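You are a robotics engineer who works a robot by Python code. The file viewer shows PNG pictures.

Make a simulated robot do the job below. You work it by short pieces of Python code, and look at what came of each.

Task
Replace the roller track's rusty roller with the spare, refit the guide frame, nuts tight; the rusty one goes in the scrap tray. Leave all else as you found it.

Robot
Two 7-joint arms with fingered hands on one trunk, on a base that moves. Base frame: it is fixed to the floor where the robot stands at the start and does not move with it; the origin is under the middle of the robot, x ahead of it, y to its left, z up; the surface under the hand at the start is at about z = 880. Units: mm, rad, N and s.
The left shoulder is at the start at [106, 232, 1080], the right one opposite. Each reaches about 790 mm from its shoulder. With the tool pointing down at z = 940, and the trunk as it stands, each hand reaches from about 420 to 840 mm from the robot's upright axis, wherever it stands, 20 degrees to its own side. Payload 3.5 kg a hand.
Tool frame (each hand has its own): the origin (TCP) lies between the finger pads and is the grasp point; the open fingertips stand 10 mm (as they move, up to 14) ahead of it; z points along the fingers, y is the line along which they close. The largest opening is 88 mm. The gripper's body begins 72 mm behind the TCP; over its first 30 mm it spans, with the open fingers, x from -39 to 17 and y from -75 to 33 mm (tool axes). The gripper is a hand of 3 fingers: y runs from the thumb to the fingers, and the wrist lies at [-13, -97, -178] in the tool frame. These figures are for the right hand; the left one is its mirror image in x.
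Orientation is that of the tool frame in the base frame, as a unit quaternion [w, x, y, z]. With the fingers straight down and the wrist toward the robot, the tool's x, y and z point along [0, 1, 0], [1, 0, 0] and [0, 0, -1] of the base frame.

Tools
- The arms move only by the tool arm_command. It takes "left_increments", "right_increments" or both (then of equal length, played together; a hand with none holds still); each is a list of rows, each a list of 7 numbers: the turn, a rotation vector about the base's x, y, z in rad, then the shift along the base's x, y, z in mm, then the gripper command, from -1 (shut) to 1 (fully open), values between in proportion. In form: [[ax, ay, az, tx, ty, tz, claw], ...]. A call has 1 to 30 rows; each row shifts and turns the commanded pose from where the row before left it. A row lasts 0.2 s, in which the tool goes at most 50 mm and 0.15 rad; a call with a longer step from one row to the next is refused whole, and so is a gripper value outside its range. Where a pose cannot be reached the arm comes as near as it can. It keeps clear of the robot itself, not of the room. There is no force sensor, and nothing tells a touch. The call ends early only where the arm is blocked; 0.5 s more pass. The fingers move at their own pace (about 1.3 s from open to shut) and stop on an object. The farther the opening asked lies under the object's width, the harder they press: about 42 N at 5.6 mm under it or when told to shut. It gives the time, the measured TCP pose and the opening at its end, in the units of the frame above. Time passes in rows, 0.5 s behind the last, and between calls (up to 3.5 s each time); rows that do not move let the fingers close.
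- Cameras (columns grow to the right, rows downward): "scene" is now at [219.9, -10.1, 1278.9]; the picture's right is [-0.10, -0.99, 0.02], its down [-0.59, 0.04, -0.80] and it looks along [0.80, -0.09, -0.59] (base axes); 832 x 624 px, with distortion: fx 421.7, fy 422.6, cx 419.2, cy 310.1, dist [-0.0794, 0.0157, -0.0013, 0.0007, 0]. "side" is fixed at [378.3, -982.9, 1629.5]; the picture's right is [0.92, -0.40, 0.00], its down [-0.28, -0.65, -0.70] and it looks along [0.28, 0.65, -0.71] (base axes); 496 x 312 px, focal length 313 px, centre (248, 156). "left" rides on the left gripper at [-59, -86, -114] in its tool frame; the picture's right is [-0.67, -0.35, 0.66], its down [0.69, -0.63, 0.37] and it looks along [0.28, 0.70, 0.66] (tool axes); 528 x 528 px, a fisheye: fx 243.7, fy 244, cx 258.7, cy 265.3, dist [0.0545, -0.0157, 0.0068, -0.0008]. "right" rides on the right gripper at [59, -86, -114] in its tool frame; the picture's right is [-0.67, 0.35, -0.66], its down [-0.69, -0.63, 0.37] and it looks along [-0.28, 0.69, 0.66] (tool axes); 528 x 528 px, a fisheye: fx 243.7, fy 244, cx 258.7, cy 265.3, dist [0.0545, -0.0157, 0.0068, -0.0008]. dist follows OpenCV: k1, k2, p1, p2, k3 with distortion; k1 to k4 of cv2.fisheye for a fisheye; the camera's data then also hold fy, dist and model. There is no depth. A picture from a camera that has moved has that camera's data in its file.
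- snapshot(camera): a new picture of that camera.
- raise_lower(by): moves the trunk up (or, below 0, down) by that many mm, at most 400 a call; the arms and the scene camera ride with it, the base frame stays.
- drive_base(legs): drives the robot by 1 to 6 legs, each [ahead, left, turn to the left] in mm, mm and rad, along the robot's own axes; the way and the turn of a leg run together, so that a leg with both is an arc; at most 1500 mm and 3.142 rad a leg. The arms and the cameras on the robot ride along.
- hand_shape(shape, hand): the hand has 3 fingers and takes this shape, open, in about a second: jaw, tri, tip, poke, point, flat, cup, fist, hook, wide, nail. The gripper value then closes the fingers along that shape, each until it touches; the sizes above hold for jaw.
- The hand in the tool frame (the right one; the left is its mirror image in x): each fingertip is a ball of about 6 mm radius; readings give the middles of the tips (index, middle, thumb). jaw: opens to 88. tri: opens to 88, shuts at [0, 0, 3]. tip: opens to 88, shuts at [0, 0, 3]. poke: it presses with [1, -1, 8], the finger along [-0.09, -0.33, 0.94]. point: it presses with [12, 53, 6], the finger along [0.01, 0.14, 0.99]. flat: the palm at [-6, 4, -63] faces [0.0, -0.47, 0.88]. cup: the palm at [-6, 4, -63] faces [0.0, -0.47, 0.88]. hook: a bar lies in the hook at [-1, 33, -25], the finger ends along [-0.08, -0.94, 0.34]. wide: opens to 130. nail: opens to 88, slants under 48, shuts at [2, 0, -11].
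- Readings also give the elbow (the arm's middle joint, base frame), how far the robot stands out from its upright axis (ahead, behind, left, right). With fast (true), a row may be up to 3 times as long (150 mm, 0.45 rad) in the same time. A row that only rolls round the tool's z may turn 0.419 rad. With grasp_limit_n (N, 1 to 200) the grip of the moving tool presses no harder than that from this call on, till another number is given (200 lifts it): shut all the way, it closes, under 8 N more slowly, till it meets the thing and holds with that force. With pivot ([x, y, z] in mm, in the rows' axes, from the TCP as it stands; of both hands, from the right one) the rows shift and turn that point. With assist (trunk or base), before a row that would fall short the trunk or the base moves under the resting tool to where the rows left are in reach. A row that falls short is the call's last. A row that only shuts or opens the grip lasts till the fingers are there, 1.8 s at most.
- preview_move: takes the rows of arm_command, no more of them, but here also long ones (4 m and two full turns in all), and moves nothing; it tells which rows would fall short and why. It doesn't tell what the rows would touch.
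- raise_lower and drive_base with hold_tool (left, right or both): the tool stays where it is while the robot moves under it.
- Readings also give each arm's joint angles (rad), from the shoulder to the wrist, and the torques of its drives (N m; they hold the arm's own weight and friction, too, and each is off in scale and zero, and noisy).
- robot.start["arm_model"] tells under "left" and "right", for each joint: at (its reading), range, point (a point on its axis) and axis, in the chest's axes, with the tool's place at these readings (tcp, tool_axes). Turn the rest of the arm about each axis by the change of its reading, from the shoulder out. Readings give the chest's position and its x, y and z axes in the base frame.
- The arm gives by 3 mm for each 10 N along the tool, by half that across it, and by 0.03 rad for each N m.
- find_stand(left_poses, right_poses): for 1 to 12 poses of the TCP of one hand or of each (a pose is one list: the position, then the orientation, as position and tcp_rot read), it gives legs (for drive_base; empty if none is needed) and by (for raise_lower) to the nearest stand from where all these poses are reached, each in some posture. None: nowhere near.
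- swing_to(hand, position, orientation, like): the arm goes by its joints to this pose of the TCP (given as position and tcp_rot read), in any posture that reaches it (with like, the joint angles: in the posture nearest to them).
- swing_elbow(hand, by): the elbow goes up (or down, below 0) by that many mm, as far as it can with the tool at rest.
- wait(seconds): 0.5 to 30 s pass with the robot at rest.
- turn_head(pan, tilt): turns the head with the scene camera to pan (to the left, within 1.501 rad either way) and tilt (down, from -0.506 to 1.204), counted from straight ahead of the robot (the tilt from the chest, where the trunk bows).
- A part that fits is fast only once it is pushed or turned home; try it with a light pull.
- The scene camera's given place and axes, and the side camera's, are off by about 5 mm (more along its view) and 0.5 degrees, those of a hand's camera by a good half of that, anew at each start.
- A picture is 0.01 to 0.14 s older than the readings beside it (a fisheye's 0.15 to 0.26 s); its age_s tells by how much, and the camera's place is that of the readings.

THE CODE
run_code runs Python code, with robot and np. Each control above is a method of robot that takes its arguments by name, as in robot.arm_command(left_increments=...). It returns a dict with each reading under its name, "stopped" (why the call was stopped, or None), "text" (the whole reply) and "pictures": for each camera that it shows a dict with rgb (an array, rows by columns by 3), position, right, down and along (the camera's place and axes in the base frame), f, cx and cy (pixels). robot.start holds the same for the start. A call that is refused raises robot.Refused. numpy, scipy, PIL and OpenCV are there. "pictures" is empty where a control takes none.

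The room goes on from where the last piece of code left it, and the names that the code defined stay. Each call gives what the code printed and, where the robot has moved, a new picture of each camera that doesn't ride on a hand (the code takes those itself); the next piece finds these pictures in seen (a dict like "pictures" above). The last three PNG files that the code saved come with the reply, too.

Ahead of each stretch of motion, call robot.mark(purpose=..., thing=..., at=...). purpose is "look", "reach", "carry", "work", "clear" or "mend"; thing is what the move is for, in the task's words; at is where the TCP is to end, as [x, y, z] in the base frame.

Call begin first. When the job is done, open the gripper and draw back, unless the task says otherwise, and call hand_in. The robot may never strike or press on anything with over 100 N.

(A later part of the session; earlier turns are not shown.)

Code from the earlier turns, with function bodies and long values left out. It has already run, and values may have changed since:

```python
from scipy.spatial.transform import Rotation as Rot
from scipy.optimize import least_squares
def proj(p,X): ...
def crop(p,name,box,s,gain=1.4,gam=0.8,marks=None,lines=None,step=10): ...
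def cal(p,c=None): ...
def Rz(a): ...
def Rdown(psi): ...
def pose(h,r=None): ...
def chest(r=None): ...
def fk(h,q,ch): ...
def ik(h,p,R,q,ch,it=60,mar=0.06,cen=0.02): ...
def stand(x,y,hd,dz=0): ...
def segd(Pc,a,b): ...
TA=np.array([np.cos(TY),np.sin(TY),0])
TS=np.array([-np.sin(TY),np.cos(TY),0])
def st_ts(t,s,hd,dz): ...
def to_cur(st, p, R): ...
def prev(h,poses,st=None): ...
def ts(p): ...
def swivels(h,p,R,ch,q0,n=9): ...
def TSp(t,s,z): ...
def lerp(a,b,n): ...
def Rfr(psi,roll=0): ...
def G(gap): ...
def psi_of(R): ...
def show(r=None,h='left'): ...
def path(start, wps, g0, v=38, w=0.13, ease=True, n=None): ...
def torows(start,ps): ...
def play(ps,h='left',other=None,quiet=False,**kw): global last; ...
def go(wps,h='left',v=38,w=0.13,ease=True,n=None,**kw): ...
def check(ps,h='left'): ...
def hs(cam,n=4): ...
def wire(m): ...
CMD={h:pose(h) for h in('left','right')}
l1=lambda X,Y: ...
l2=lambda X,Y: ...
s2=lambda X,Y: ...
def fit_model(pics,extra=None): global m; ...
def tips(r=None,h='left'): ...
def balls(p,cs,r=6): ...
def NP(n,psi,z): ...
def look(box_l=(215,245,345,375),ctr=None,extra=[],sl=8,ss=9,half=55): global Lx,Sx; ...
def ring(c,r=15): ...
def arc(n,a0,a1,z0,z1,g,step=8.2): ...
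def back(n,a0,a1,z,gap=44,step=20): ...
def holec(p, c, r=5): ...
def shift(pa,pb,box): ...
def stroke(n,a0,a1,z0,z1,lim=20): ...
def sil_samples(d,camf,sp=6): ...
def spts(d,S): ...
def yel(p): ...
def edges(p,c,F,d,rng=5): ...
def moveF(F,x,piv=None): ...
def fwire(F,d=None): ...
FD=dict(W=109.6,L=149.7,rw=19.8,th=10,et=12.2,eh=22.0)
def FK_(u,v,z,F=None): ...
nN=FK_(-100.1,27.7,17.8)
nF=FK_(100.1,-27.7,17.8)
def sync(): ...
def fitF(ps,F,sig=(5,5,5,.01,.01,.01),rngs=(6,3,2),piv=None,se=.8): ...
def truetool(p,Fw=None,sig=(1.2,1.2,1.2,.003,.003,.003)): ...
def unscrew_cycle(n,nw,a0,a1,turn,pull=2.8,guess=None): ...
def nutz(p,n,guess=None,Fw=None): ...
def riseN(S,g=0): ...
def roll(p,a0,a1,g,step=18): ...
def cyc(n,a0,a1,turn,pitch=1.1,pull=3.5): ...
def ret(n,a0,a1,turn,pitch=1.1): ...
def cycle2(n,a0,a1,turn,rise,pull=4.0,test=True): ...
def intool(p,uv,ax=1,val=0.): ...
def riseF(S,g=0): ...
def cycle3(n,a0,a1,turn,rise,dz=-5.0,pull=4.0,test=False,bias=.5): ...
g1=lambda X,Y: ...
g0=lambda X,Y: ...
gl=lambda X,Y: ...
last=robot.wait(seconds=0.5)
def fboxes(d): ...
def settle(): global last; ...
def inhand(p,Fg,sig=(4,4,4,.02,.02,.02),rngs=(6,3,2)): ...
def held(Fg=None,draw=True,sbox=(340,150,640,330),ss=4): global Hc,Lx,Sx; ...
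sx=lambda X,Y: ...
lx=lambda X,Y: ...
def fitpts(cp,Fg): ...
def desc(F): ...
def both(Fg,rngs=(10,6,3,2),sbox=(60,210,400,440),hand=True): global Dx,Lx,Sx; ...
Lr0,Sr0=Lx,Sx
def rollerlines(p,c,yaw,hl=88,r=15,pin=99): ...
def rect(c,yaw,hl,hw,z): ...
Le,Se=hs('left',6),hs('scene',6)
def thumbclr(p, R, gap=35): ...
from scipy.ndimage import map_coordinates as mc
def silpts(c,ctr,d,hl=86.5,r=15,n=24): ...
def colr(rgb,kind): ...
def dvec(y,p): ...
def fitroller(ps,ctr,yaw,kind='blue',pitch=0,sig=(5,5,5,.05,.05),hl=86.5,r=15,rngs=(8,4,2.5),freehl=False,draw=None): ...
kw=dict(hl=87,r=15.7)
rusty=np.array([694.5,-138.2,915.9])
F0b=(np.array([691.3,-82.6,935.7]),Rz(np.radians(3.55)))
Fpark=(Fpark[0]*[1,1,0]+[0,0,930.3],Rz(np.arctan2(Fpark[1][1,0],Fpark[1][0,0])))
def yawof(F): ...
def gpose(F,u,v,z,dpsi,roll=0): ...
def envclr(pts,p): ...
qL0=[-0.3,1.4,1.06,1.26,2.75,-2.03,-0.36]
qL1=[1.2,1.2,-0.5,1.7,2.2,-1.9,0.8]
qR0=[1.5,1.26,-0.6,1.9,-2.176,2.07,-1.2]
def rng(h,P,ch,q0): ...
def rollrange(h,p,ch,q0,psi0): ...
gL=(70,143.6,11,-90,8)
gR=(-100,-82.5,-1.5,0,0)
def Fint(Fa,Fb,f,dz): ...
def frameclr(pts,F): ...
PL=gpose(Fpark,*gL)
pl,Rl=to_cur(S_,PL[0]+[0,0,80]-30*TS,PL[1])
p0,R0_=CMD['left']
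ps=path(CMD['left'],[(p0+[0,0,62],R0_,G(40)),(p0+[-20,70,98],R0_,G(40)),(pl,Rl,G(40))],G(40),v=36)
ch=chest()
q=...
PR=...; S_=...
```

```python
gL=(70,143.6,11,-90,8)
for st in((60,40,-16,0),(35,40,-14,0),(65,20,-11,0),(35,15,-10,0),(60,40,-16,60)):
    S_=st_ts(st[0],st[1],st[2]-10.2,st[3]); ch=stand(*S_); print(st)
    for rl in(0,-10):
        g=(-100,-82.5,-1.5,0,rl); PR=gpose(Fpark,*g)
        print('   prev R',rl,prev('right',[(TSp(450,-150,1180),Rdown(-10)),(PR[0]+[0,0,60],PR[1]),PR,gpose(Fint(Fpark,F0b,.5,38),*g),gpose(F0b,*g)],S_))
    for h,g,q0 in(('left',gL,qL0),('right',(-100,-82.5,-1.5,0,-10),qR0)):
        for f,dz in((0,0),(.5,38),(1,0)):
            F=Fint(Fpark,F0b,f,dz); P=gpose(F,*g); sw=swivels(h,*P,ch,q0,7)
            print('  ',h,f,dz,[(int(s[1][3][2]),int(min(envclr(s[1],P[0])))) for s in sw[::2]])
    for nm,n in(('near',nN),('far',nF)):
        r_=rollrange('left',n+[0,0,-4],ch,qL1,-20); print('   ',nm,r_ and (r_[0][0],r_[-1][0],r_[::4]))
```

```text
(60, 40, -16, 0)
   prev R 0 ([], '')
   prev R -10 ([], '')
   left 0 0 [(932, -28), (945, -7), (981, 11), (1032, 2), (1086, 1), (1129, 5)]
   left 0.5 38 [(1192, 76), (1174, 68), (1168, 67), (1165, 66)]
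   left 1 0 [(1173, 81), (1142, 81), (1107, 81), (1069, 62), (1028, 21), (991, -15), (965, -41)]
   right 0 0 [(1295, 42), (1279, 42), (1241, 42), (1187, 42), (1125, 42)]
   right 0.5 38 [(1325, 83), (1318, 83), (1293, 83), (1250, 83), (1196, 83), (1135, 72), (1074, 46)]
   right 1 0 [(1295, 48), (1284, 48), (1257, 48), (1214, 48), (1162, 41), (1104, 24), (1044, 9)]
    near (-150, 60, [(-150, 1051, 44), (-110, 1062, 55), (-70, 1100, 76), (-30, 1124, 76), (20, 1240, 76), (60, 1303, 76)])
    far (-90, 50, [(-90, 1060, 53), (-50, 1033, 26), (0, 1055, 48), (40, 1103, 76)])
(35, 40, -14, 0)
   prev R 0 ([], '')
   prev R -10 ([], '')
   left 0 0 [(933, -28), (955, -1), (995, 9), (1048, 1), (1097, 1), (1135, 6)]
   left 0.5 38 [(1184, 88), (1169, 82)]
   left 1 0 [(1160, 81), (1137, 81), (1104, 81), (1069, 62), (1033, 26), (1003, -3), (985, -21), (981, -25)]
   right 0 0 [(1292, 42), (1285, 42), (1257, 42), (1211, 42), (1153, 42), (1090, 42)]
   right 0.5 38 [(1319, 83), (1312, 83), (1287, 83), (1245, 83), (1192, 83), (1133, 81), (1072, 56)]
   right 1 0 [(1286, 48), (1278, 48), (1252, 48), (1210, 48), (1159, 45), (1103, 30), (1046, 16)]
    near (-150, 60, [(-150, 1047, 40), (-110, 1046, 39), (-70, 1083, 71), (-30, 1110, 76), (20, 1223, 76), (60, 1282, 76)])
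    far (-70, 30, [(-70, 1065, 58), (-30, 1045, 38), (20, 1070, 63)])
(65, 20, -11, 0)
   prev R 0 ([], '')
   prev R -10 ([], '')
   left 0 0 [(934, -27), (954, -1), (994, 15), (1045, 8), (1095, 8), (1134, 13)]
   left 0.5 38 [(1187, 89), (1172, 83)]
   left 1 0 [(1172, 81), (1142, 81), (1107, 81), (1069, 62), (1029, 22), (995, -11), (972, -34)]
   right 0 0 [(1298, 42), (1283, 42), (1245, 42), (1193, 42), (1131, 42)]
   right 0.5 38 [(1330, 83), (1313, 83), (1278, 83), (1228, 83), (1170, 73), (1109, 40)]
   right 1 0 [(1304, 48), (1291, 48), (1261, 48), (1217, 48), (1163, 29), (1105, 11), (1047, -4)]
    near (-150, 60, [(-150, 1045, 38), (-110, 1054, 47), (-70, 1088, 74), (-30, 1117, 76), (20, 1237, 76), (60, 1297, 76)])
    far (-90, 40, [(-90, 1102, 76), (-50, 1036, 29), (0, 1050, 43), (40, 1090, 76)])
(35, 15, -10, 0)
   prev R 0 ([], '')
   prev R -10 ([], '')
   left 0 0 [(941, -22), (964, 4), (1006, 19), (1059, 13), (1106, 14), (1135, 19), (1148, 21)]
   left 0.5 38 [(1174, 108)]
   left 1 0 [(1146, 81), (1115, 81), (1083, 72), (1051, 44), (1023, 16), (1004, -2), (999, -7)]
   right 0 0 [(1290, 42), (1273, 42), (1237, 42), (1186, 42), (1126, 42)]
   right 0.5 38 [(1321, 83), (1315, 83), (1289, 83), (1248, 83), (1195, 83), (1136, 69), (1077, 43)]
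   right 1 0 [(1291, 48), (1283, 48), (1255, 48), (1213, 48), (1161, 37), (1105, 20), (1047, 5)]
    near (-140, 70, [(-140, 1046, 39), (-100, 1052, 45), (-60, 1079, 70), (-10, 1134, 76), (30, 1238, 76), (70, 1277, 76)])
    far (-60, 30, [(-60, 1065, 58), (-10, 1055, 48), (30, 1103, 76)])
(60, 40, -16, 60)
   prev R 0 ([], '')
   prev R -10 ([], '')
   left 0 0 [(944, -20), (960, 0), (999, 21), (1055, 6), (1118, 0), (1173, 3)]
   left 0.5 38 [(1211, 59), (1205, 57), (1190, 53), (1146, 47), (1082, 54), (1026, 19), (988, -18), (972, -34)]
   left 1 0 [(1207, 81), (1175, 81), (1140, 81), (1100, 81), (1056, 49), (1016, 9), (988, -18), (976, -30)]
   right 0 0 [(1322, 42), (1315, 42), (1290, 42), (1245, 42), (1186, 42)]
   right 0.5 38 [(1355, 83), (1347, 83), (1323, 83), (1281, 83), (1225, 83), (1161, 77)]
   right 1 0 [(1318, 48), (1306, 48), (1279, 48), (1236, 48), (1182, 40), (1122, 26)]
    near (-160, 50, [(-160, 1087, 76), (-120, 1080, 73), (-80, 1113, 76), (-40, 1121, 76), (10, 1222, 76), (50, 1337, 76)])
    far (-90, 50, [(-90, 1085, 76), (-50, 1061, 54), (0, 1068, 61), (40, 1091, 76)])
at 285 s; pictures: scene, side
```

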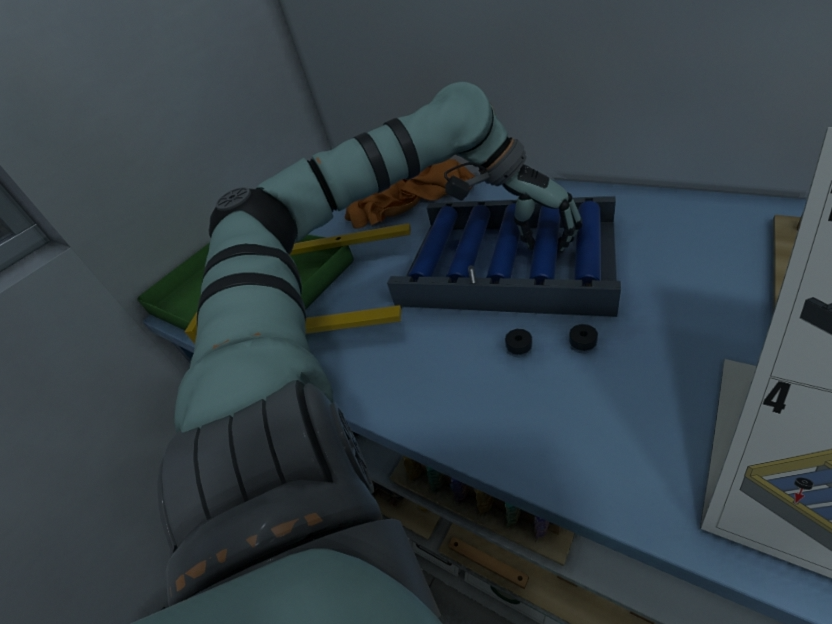

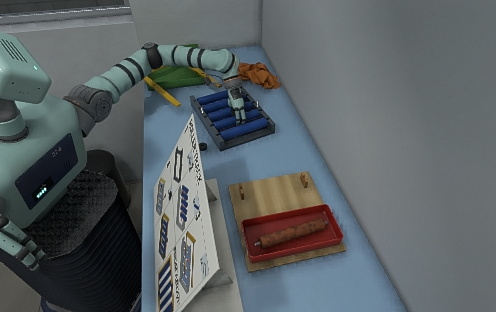

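```python
res=[]
for t0,s0,rel in((20,-10,-8),(45,-10,-8),(45,10,-13),(20,10,-13),(60,-20,-6),(45,-40,-3),(60,20,-17),(45,0,-16)):
    S_=st_ts(t0,s0,rel-10.2,0); ch=stand(*S_)
    g=(-100,-82.5,-1.5,0,-12); PR=gpose(Fpark,*g)
    a=prev('right',[(TSp(450,-150,1180),Rdown(-10)),(PR[0]+[0,0,50],PR[1]),PR,gpose(Fint(Fpark,F0b,.5,38),*g),gpose(F0b,*g)],S_)
    P=gpose(F0b,*g); sw=swivels('right',*P,ch,qR0,7)
    print((t0,s0,rel),'R',a[0],a[1][35:60],[(int(s[1][3][2]),int(envclr(s[1],P[0])[2])) for s in sw[::3]])
    for rl in(8,20):
        g=(70,143.6,11,-90,rl); P=gpose(Fpark,*g); sw=swivels('left',*P,ch,qL0,7)
        q,e,pts=ik('left',*gpose(Fint(Fpark,F0b,1,35),*g),qL0,ch,150)
        b=prev('left',[(P[0]+[0,-20,60],P[1]),P,gpose(Fint(Fpark,F0b,.5,38),*g),gpose(Fint(Fpark,F0b,1,35),*g),gpose(F0b,*g)],S_)
        print('     L',rl,[(int(s[1][3][2]),int(envclr(s[1],P[0])[0])) for s in sw[::3]],'place q4 %.2f e %.0f'%(q[3],e),b)
```

```text
(20, -10, -8) R []  [(1285, 94), (1253, 74), (1187, 46), (1104, 20)]
     L 8 [(1153, 42), (1139, 38), (1086, 30), (1004, 39), (956, 43)] place q4 0.59 e 0 ([], '')
     L 20 [(1192, 71), (1162, 59), (1159, 59)] place q4 1.09 e 146 ([], '')
(45, -10, -8) R []  [(1298, 94), (1276, 79), (1216, 48), (1135, 19), (1064, 0)]
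     L 8 [(947, 43), (985, 39), (1060, 26), (1123, 31), (1149, 36)] place q4 0.89 e 0 ([], '')
     L 20 [(974, 61), (1023, 46), (1101, 43), (1142, 49), (1155, 52)] place q4 1.11 e 121 ([], '')
(45, 10, -13) R []  [(1291, 96), (1271, 83), (1213, 56), (1132, 28), (1047, 7)]
     L 8 [(941, 43), (974, 32), (1046, 19), (1116, 21)] place q4 1.05 e 0 ([], '')
     L 20 [(969, 52), (1010, 39), (1081, 33), (1135, 38)] place q4 1.05 e 81 ([], '')
(20, 10, -13) R []  [(1279, 96), (1262, 87), (1208, 63), (1131, 36), (1045, 16)]
     L 8 [(945, 43), (982, 35), (1055, 21), (1120, 24)] place q4 0.83 e 0 ([], '')
     L 20 [(973, 58), (1018, 43), (1092, 37), (1137, 43)] place q4 1.03 e 105 ([], '')
(60, -20, -6) R []  [(1306, 93), (1282, 75), (1220, 42), (1138, 11)]
     L 8 [(948, 43), (986, 41), (1062, 30), (1124, 34), (1150, 39)] place q4 0.95 e 0 ([], '')
     L 20 [(974, 63), (1024, 48), (1103, 46), (1143, 52), (1155, 55)] place q4 1.28 e 120 ([], '')
(45, -40, -3) R []  [(1301, 91), (1264, 65), (1195, 30), (1111, 0)]
     L 8 [(1142, 43), (1086, 43), (1005, 43), (960, 43)] place q4 0.64 e 0 ([], '')
     L 20 [(1188, 79), (1167, 75)] place q4 1.15 e 157 ([], '')
(60, 20, -17) R []  [(1291, 96), (1271, 84), (1214, 58), (1132, 30), (1043, 8)]
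     L 8 [(939, 42), (980, 26), (1056, 15), (1125, 19)] place q4 1.25 e 0 ([], '')
     L 20 [(966, 47), (1014, 34), (1086, 29)] place q4 1.06 e 20 ([], '')
(45, 0, -16) R [2] 's body; short by 9.0 mm  [(1284, 97), (1268, 86), (1214, 60), (1134, 31), (1046, 10)]
     L 8 [(946, 43), (988, 38), (1062, 28), (1132, 33)] place q4 1.11 e 0 ([], '')
     L 20 [(972, 60), (1020, 47), (1091, 43), (1138, 48)] place q4 1.02 e 37 ([], '')
at 285 s; pictures: scene, side
```

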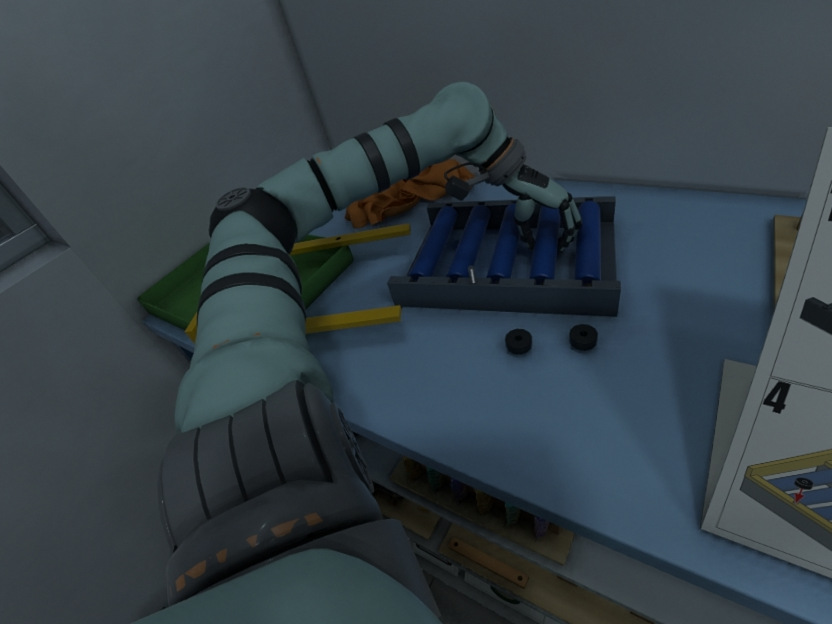

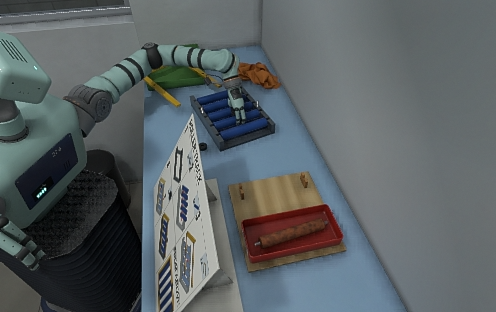

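```python
gL=(70,143.6,11,-90,8); gR=(-100,-82.5,-1.5,0,-4)
for t0,s0,rel in((48,0,-11),(48,-8,-12.5),(48,0,-9)):
    S_=st_ts(t0,s0,rel-10.2,0); PR=gpose(Fpark,*gR); PL=gpose(Fpark,*gL)
    print(prev('right',[(TSp(450,-150,1180),Rdown(-10)),(PR[0]+[0,0,55],PR[1]),PR,gpose(Fint(Fpark,F0b,0,38),*gR),gpose(Fint(Fpark,F0b,.5,38),*gR),gpose(F0b,*gR)],S_))
S_=st_ts(48,0,-9.5-10.2,0); print(S_)
pl,Rl=to_cur(S_,PL[0]+[0,0,80]-40*TS+25*TA,PL[1]); print(ts(pl),psi_of(Rl))
p0,R0_=CMD['left']
ps=path(CMD['left'],[(p0+[0,0,62],R0_,G(40)),(p0*.6+pl*.4+[0,0,55],R0_,G(40)),(pl,Rl,G(40))],G(40),v=36); print(len(ps),check(ps))
q=np.array(last['left_joint angles']); ch=chest()
for p,R,g in ps:
    q,e,ptsL=ik('left',p,R,q,ch)
print(q,e,ts(ptsL[3]))
tR,_,ptsR,_=fk('right',last['right_joint angles'],ch)
x0,y0,h0=last['robot x, y, heading']; dh=np.radians(S_[2])-h0
disp=np.array([S_[0]-x0,S_[1]-y0,0]); leg=Rz(-(h0+dh/2))@disp*(dh/2)/np.sin(dh/2); print('leg',leg,dh)
for f in(0.001,.25,.5,.75,1):
    a=dh*f; d=Rz(h0+a/2)@leg*f*np.sin(a/2)/(a/2); T=lambda X:(np.atleast_2d(X)-[x0,y0,0])@Rz(a).T+[x0,y0,0]+d
    b=ts(np.array([x0,y0,0])+d); hr=abs(h0+a+np.radians(10.2))
    print(f,b,'bench gap %.0f'%(374-b[0]-(180*np.cos(hr)+140*np.sin(hr)+70)),'L',np.round(envclr(T(ptsL),T(pl)[0])),'R',np.round(envclr(T(ptsR),T(tR)[0])),ts(T(tR)[0]))
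```

```text
([], '')
([], '')
([], '')
(np.float64(47.24138918252361), np.float64(-8.500067535339998), -19.7, 0)
[ 658.   30. 1021.] -93.21235029206719
7 None
[ 0.15  1.64  0.53  1.56  2.67 -2.01 -0.07] 0.04684593418538517 [ 434.  229. 1089.]
leg [-56.17 157.45   0.  ] 0.3771701373571171
0.001 [  46. -166.    0.] bench gap 32 L [331.  71. 281.] R [973. 366. 252.] [ 261. -605. 1227.]
0.25 [  52. -125.    0.] bench gap 29 L [255.  76. 336.] R [934. 340. 211.] [ 307. -542. 1227.]
0.5 [ 55. -83.   0.] bench gap 32 L [182.  82. 391.] R [893. 319. 176.] [ 348. -474. 1227.]
0.75 [ 53. -41.   0.] bench gap 41 L [114.  98. 448.] R [848. 301. 147.] [ 382. -403. 1227.]
1 [48. -0.  0.] bench gap 55 L [ 42. 123. 505.] R [802. 287. 124.] [ 409. -329. 1227.]
at 285 s; pictures: scene, side
```

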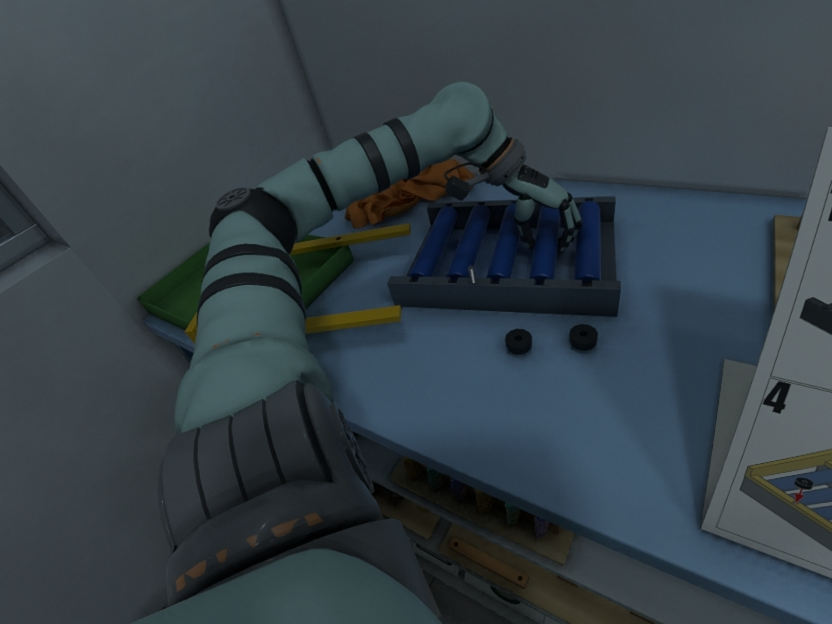

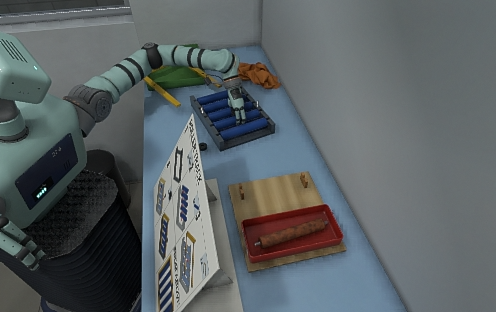

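```python
S_=st_ts(48,-2,-21.0,0)
pl,Rl=to_cur(S_,PL[0]+[0,0,75]-45*TS+28*TA,PL[1])
p0,R0_=CMD['left']
ps=path(CMD['left'],[(p0+[0,0,58],R0_,G(40)),(pl,Rl,G(40))],G(40),v=24); print(len(ps),check(ps))
robot.mark(purpose='clear',thing='spare roller',at=[float(x) for x in pl])
play([(p0+[0,-.5,.5],R0_,G(40))]*2+ps+[ps[-1]])
Sx=hs('scene',8); Lx=hs('left',6); cS=cal(Sx); cL=cal(Lx); Sdone,Ldone=Sx,Lx
for v in(-110,-55,0): print(v,fitroller([Sx,Lx],rusty+(v+55)*F0b[1][:,1],3.55,sig=(5,5,5,.05,.05),rngs=(5,2.5),**kw))
crop(cS,'a.png',(380,140,640,330),5,2.2,step=20); crop(cL,'b.png',(0,0,528,528),2,1.3,step=50)
q=np.array(last['left_joint angles']); _,_,ptsL,_=fk('left',q,chest())
x0,y0,h0=last['robot x, y, heading']; dh=np.radians(S_[2])-h0
disp=np.array([S_[0]-x0,S_[1]-y0,0]); leg=Rz(-(h0+dh/2))@disp*(dh/2)/np.sin(dh/2); print('leg',leg,dh)
T=lambda X:(np.atleast_2d(X)-[x0,y0,0])@Rz(dh).T+[x0,y0,0]+disp
print(np.round(envclr(T(ptsL),T(pl)[0])),ts(T(ptsL)[3]),ts(T(pl)[0]))
```

```text
9 None
t 288.3 left p [ 652.1  -75.9 1012.6] psi -91.7 dp [ 0.66  0.57 -3.7 ] dr [ 0.03 -0.11  0.18] gap 39.8 stop None
   tips [[-5.3, 25.8, 2.6], [9.1, 25.7, 3.7], [-0.3, -26.9, 2.9]] q [-0.086, 1.656, 0.712, 1.578, 2.66, -1.937, -0.127] elb [454.8, 160.3, 1097.0] tq [5.35, 11.61, 5.99, -1.62, 0.27, 0.41, 0.03] chest [50.2, -201.5, 1067.1]
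-110 (array([ 697.06, -194.69,  914.58]), np.float64(3.8221636694807675), np.float64(1.3285257127033268), array([87. , 15.7]), [55, 28], 0.27785000829905715)
-55 (array([ 692.88, -138.67,  915.19]), np.float64(3.558298917926269), np.float64(0.9456751725109848), array([87. , 15.7]), [55, 43], 0.2803180629399259)
0 (array([690.86, -82.52, 915.36]), np.float64(3.441542747375082), np.float64(1.0421625020923169), array([87. , 15.7]), [54, 59], 0.4401056662925471)
leg [-57.2  154.82   0.  ] 0.35448085708119076
[ 44. 126. 502.] [ 256.  508. 1096.] [ 547.  403. 1016.]
at 288 s; pictures: scene, side, a.png, b.png
```

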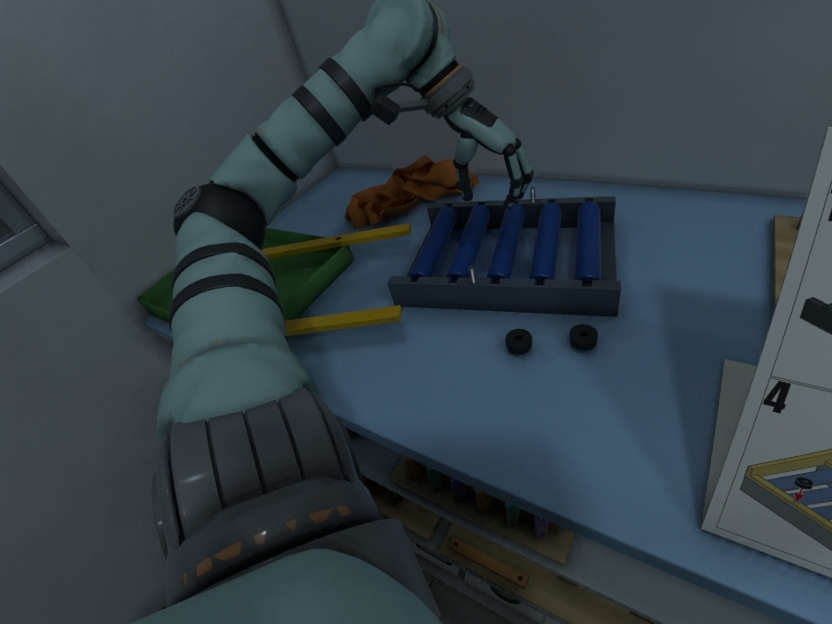

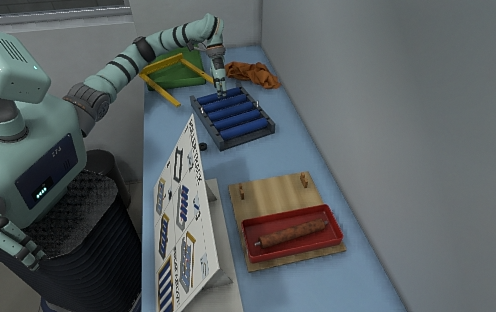

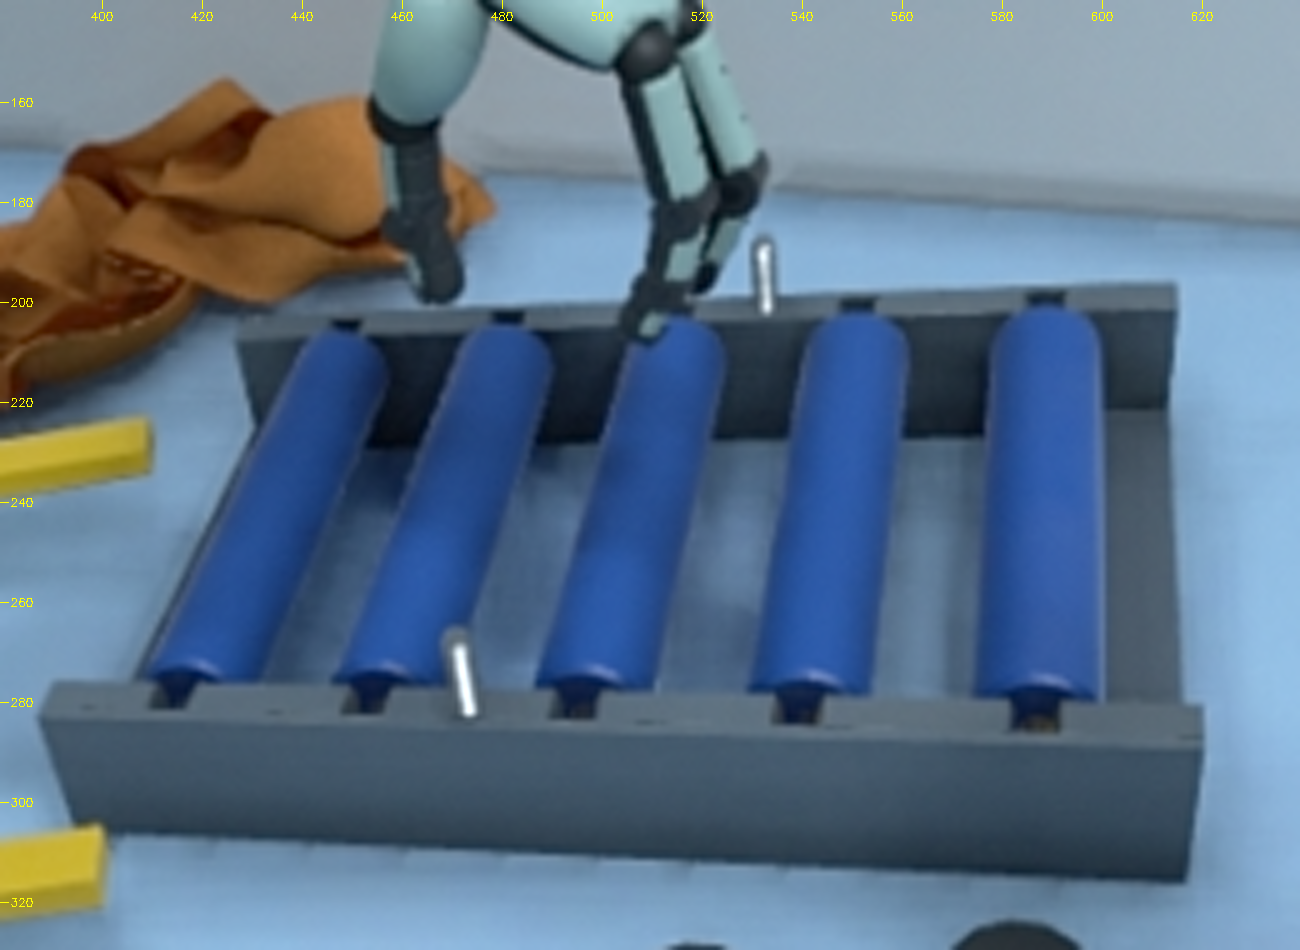

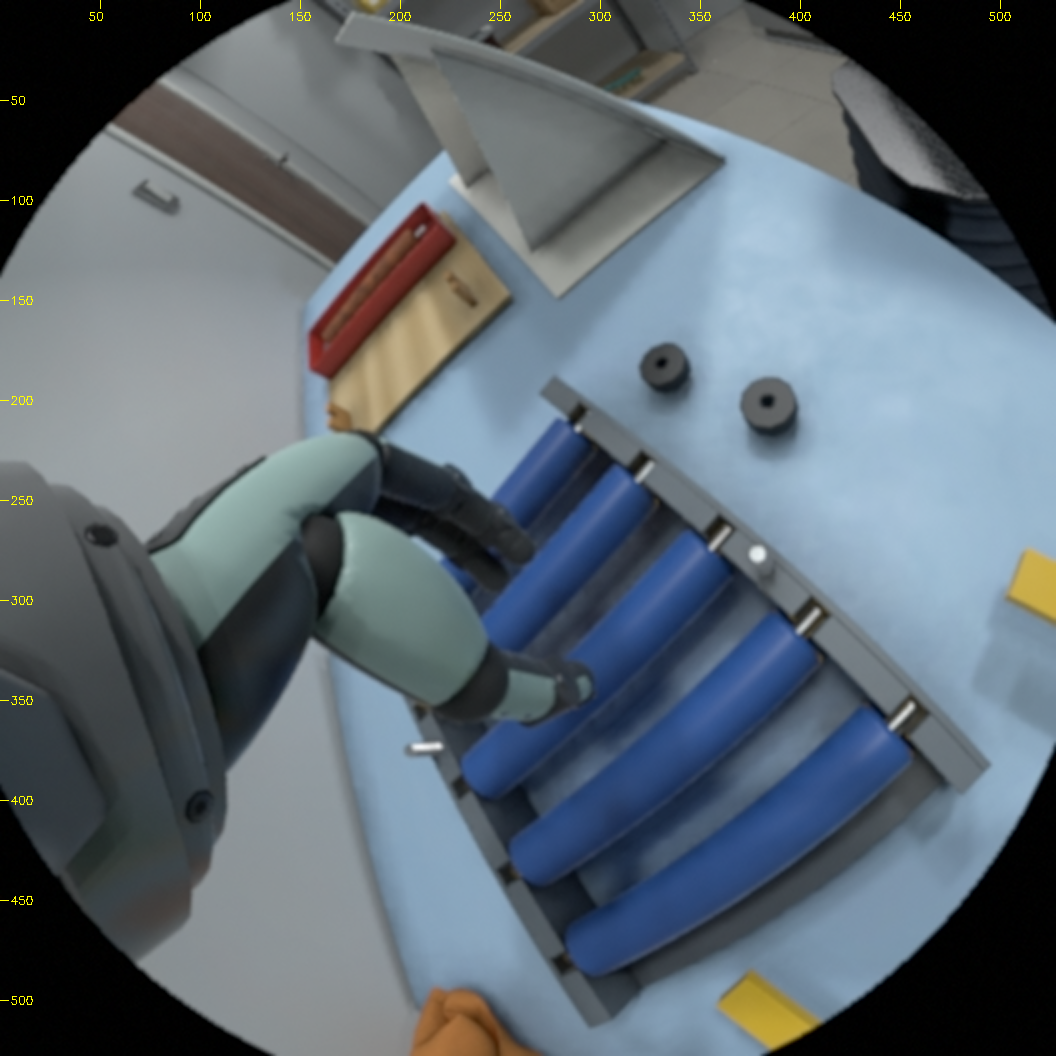

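```python
robot.mark(purpose='reach',thing='guide frame',at=[float(x) for x in T(pl)[0]])
last=robot.drive_base(legs=[[float(leg[0]),float(leg[1]),float(dh)]]); print(last['stopped'],last['text'][:300],last['robot x, y, heading'],S_)
last=robot.turn_head(pan=0.5,tilt=0.68)
CMD['left']=pose('left'); CMD['right']=pose('right'); show(); print(ts(pose('left')[0]),ts(pose('right')[0]),ts(np.array(last['left_elbow'])),ts(np.array(last['right_elbow'])))
Sx=hs('scene',6); Lx=hs('left',4); Dx=hs('side',4); cS=cal(Sx); cL=cal(Lx)
crop(cS,'a.png',(0,0,832,624),1.6,1.8,step=50,lines=fwire(Fpark)+fwire(F0b)); crop(cL,'b.png',(0,0,528,528),2,1.3,step=50,lines=fwire(Fpark))
```

```text
None time_s: 290.2
left_position: [610.6, 300.3, 1012.4]
left_tcp_rot: [-0.068, 0.985, 0.16, -0.012]
left_finger_gap: 39.8
left_shape: jaw
left_fingertips: [[-5.3, 25.8, 2.6], [9.1, 25.7, 3.7], [-0.3, -26.9, 2.9]]
left_joint angles: [-0.086, 1.656, 0.71, 1.574, 2.665, -1.939, -0.129]
left_joint torques:  [46.4, -15.0, -0.372] (np.float64(46.88721970188445), np.float64(-10.468458751278481), -21.0, 0)
t 291.6 left p [ 610.6  298.  1013. ] psi -71.6 dp [0. 0. 0.] dr [0. 0. 0.] gap 39.8 stop None
   tips [[-5.3, 25.8, 2.6], [9.1, 25.7, 3.7], [-0.3, -26.9, 2.9]] q [-0.086, 1.658, 0.71, 1.574, 2.665, -1.939, -0.129] elb [341.6, 451.8, 1095.7] tq [6.12, 11.4, 6.28, -1.0, 0.19, 0.49, 0.05] chest [89.3, -30.0, 1067.6]
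[ 548.  401. 1013.] [ 406. -344. 1224.] [ 256.  505. 1096.] [ 144. -507. 1239.]
at 292 s; pictures: scene, side, a.png, b.png
```

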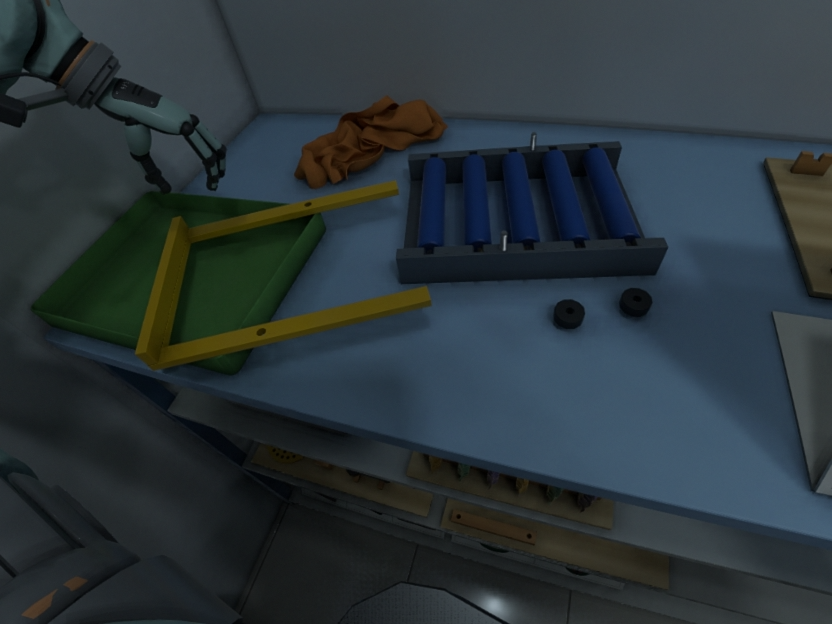

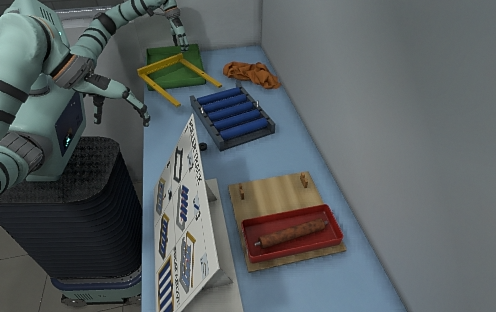

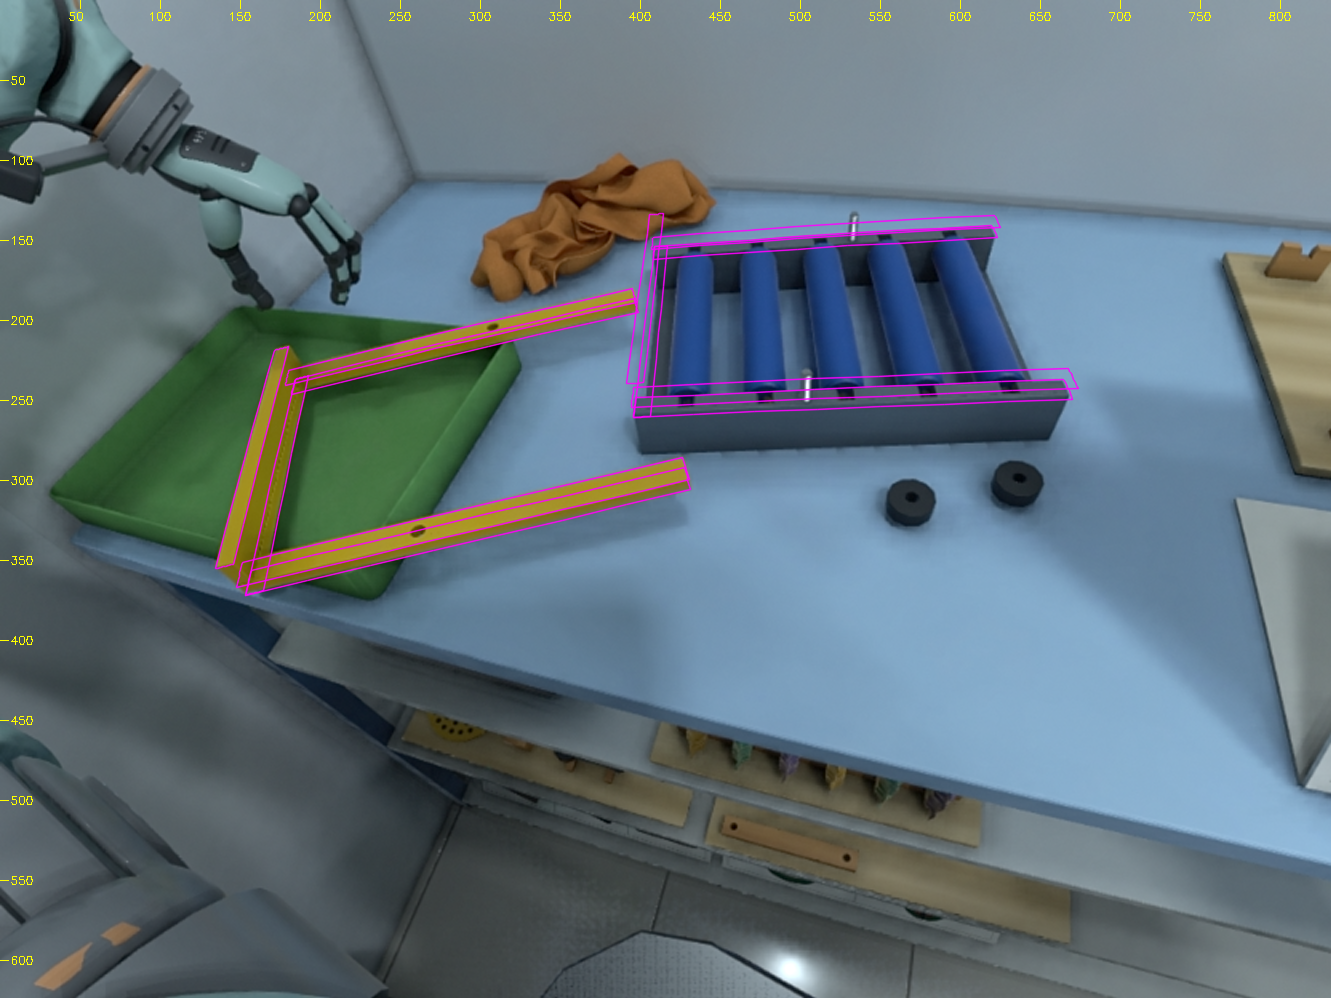

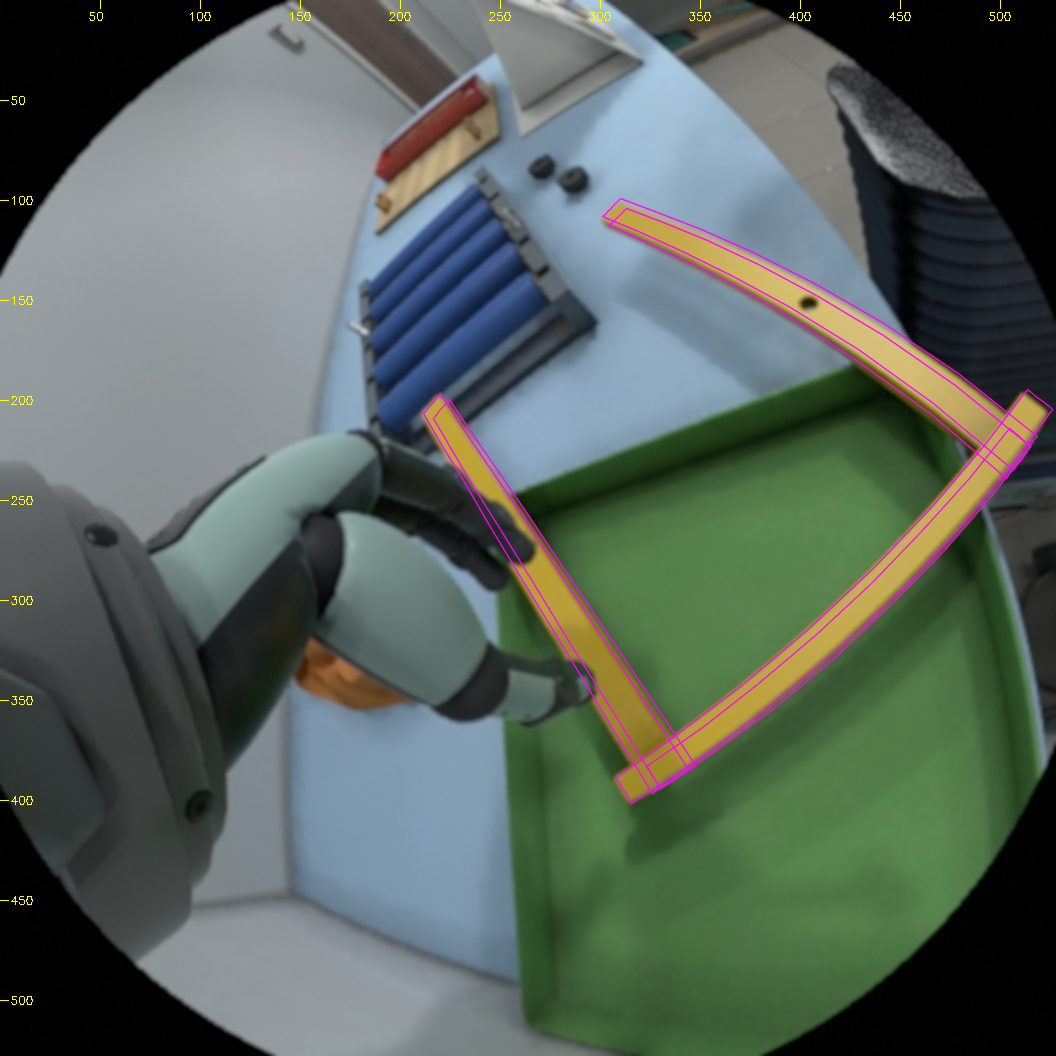

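```python
St0,Lt0=Sx,Lx
TD=dict(Wo=109.,Wi=91.5,L=149.7,zb=-55.2,zt=-10.)
def tsegs(d):
    Wo,Wi,L_,zb,zt=d['Wo'],d['Wi'],d['L'],d['zb'],d['zt']; S=[]
    for sg in(-1,1):
        S.append(((sg*Wo,-L_,zt),(sg*Wo,L_,zt),30,None)); S.append(((sg*Wi,-L_,zt),(sg*Wi,L_,zt),30,None))
        S.append(((sg*Wo,-L_,zb),(sg*Wo,L_,zb),16,(0,sg,Wo)))
        for e in(-1,1):
            S.append(((sg*Wi,e*L_,zt),(sg*Wo,e*L_,zt),5,None))
            S.append(((sg*Wo,e*L_,zt),(sg*Wo,e*L_,zb),7,(0,sg,Wo)))
            S.append(((sg*Wi,e*L_,zt),(sg*Wi,e*L_,zt-25),5,(1,e,L_)))
    return S
def tpts(d):
    X=[];Tn=[];V=[]
    for a,b,n,v in tsegs(d):
        a,b=np.array(a,float),np.array(b,float); L_=np.linalg.norm(b-a); m=min(4,L_*.22)/L_
        for f in np.linspace(m,1-m,n): X.append(a+(b-a)*f); Tn.append((b-a)/L_); V.append(v)
    return np.array(X),np.array(Tn),V
def tedges(c,F,d,rg):
    X,Tn,V=tpts(d); cam=F[1].T@(c['position']-F[0]); W_=F[0]+X@F[1].T
    uv=proj(c,W_); tn=proj(c,W_+.2*Tn@F[1].T)-uv; tn/=np.linalg.norm(tn,axis=1)[:,None]; nr=np.c_[-tn[:,1],tn[:,0]]
    k=np.arange(-rg-2.5,rg+2.51,.25); P_=uv[:,None]+k[None,:,None]*nr[:,None]
    col=np.stack([mc(c['rgb'][...,j],[P_[...,1],P_[...,0]],order=1,mode='nearest') for j in range(3)],-1)
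    ok=[];E=[]; H_,Wd=c['rgb'].shape[:2]
    for i in range(len(X)):
        if V[i] and cam[V[i][0]]*V[i][1]<V[i][2]+5: continue
        if not(5<uv[i,0]<Wd-5 and 5<uv[i,1]<H_-5): continue
        if c.get('model')=='fisheye' and np.hypot(*(uv[i]-[259,265]))>270: continue
        C=col[i]; s=C.sum(1)+20
        if ((C[:,0]-C[:,2])/s).max()>.04 or ((C[:,1]-(C[:,0]+C[:,2])/2)/s).max()>.035: continue
        if abs(abs(X[i,0])-d['Wi'])<.01 and abs(X[i,2]-d['zt'])<.01 and abs(X[i,1])<130 and abs((X[i,1]+27.5)%55-27.5)<16.5: continue
        g=np.linalg.norm(C[4:]-C[:-4],axis=1); kk=k[2:-2]; g2=g*(np.abs(kk)<=rg); j=g2.argmax()
        if g2[j]<4 or g[j]<g[max(j-1,0)] or g[j]<g[min(j+1,len(g)-1)]: continue
        sl=slice(max(j-3,0),j+4); w=g[sl]**2; ok.append(i); E.append(uv[i]+nr[i]*(w@kk[sl])/w.sum())
    return np.array(ok,int),np.array(E).reshape(-1,2),nr[ok]
def rob(r_,sc,se=.8): r_=r_/sc; return np.sign(r_)*np.sqrt(np.log1p(r_**2))*sc/se
def fitT(p,F,sig=(2,2,2,.004,.004,.004),rngs=(4,2,1.5),d=None):
    d=d or TD; c=cal(p); x=np.zeros(6); sig=np.array(sig,float); X=tpts(d)[0]; piv=c['position']
    for rg in rngs:
        ok,E,nr=tedges(c,moveF(F,x,piv),d,rg)
        def er(x): t,R=moveF(F,x,piv); return ((proj(c,t+X[ok]@R.T)-E)*nr).sum(1)
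        x=least_squares(lambda x:np.r_[rob(er(x),1.2 if rg>3 else .5),x/sig],x,x_scale=sig).x
    return moveF(F,x,piv),dict(n=len(ok),med=float(np.median(np.abs(er(x)))),x=x,E=(ok,E,nr))
def twire(F,d=None): return [[FK_(*a,F),FK_(*b,F)] for a,b,n,v in tsegs(d or TD) if v is None]
pics=[Sdone,Ldone,Lr0,Le,St0,Se]
for it in range(3):
    fits=[fitT(p,F0b) for p in pics]; cs=[cal(p) for p in pics]; keys=list(TD)
    def f(z):
        d=dict(zip(keys,z[:5])); X=tpts(d)[0]; o=[]
        for i,(c,(F,inf)) in enumerate(zip(cs,fits)):
            x=z[5+6*i:11+6*i]; t,R=moveF(F0b,x,c['position']); ok,E,nr=inf['E']
            o+=[rob(((proj(c,t+X[ok]@R.T)-E)*nr).sum(1),.5),x/np.array([1.5,1.5,1.5,.004,.004,.004])]
        return np.concatenate(o+[[(d['zt']+10)/.01,(d['L']-149.7)/1.]])
    z=least_squares(f,np.r_[[TD[k] for k in keys],np.concatenate([i['x'] for F,i in fits])],x_scale=np.r_[np.ones(5),np.tile([1,1,1,.003,.003,.003],len(pics))]).x
    TD=dict(zip(keys,z[:5])); print({k:round(v,2) for k,v in TD.items()})
fits=[fitT(p,F0b) for p in pics]
for F,i in fits: print(i['n'],round(i['med'],2),F0b[1].T@(F[0]-F0b[0]),Rot.from_matrix(F0b[1].T@F[1]).as_rotvec()*57.3)
def studl(F,su=((-100,27.7),(100,-27.7))): return [ring(FK_(u,v,z,F),3) for u,v in su for z in(-10,15)]
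crop(cal(St0),'a.png',(390,120,680,290),4.5,2.2,step=20,lines=twire(fits[4][0])+studl(fits[4][0]))
crop(cal(Ldone),'b.png',(180,170,510,520),3.5,1.4,step=20,lines=twire(fits[1][0])+studl(fits[1][0]))
print(FD)
```

```text
{'Wo': np.float64(107.56), 'Wi': np.float64(91.44), 'L': np.float64(149.42), 'zb': np.float64(-54.01), 'zt': np.float64(-10.0)}
{'Wo': np.float64(107.5), 'Wi': np.float64(91.58), 'L': np.float64(149.43), 'zb': np.float64(-54.04), 'zt': np.float64(-10.0)}
{'Wo': np.float64(107.51), 'Wi': np.float64(91.59), 'L': np.float64(149.42), 'zb': np.float64(-54.04), 'zt': np.float64(-10.0)}
123 0.12 [0.01 0.18 0.58] [ 0.03 -0.04 -0.01]
85 0.18 [0.83 2.33 1.88] [ 0.32 -0.24  0.03]
54 0.14 [ 0.39  0.26 -0.72] [ 0.07 -0.01  0.25]
43 0.1 [ 1.97 -0.75 -0.16] [-0.02 -0.06  0.21]
131 0.14 [1.26 0.91 0.12] [ 0.07 -0.02  0.02]
113 0.16 [0.21 0.38 0.4 ] [-0.01 -0.01  0.03]
{'W': 109.6, 'L': 149.7, 'rw': 19.8, 'th': 10, 'et': 12.2, 'eh': 22.0}
at 292 s; pictures: a.png, b.png
```

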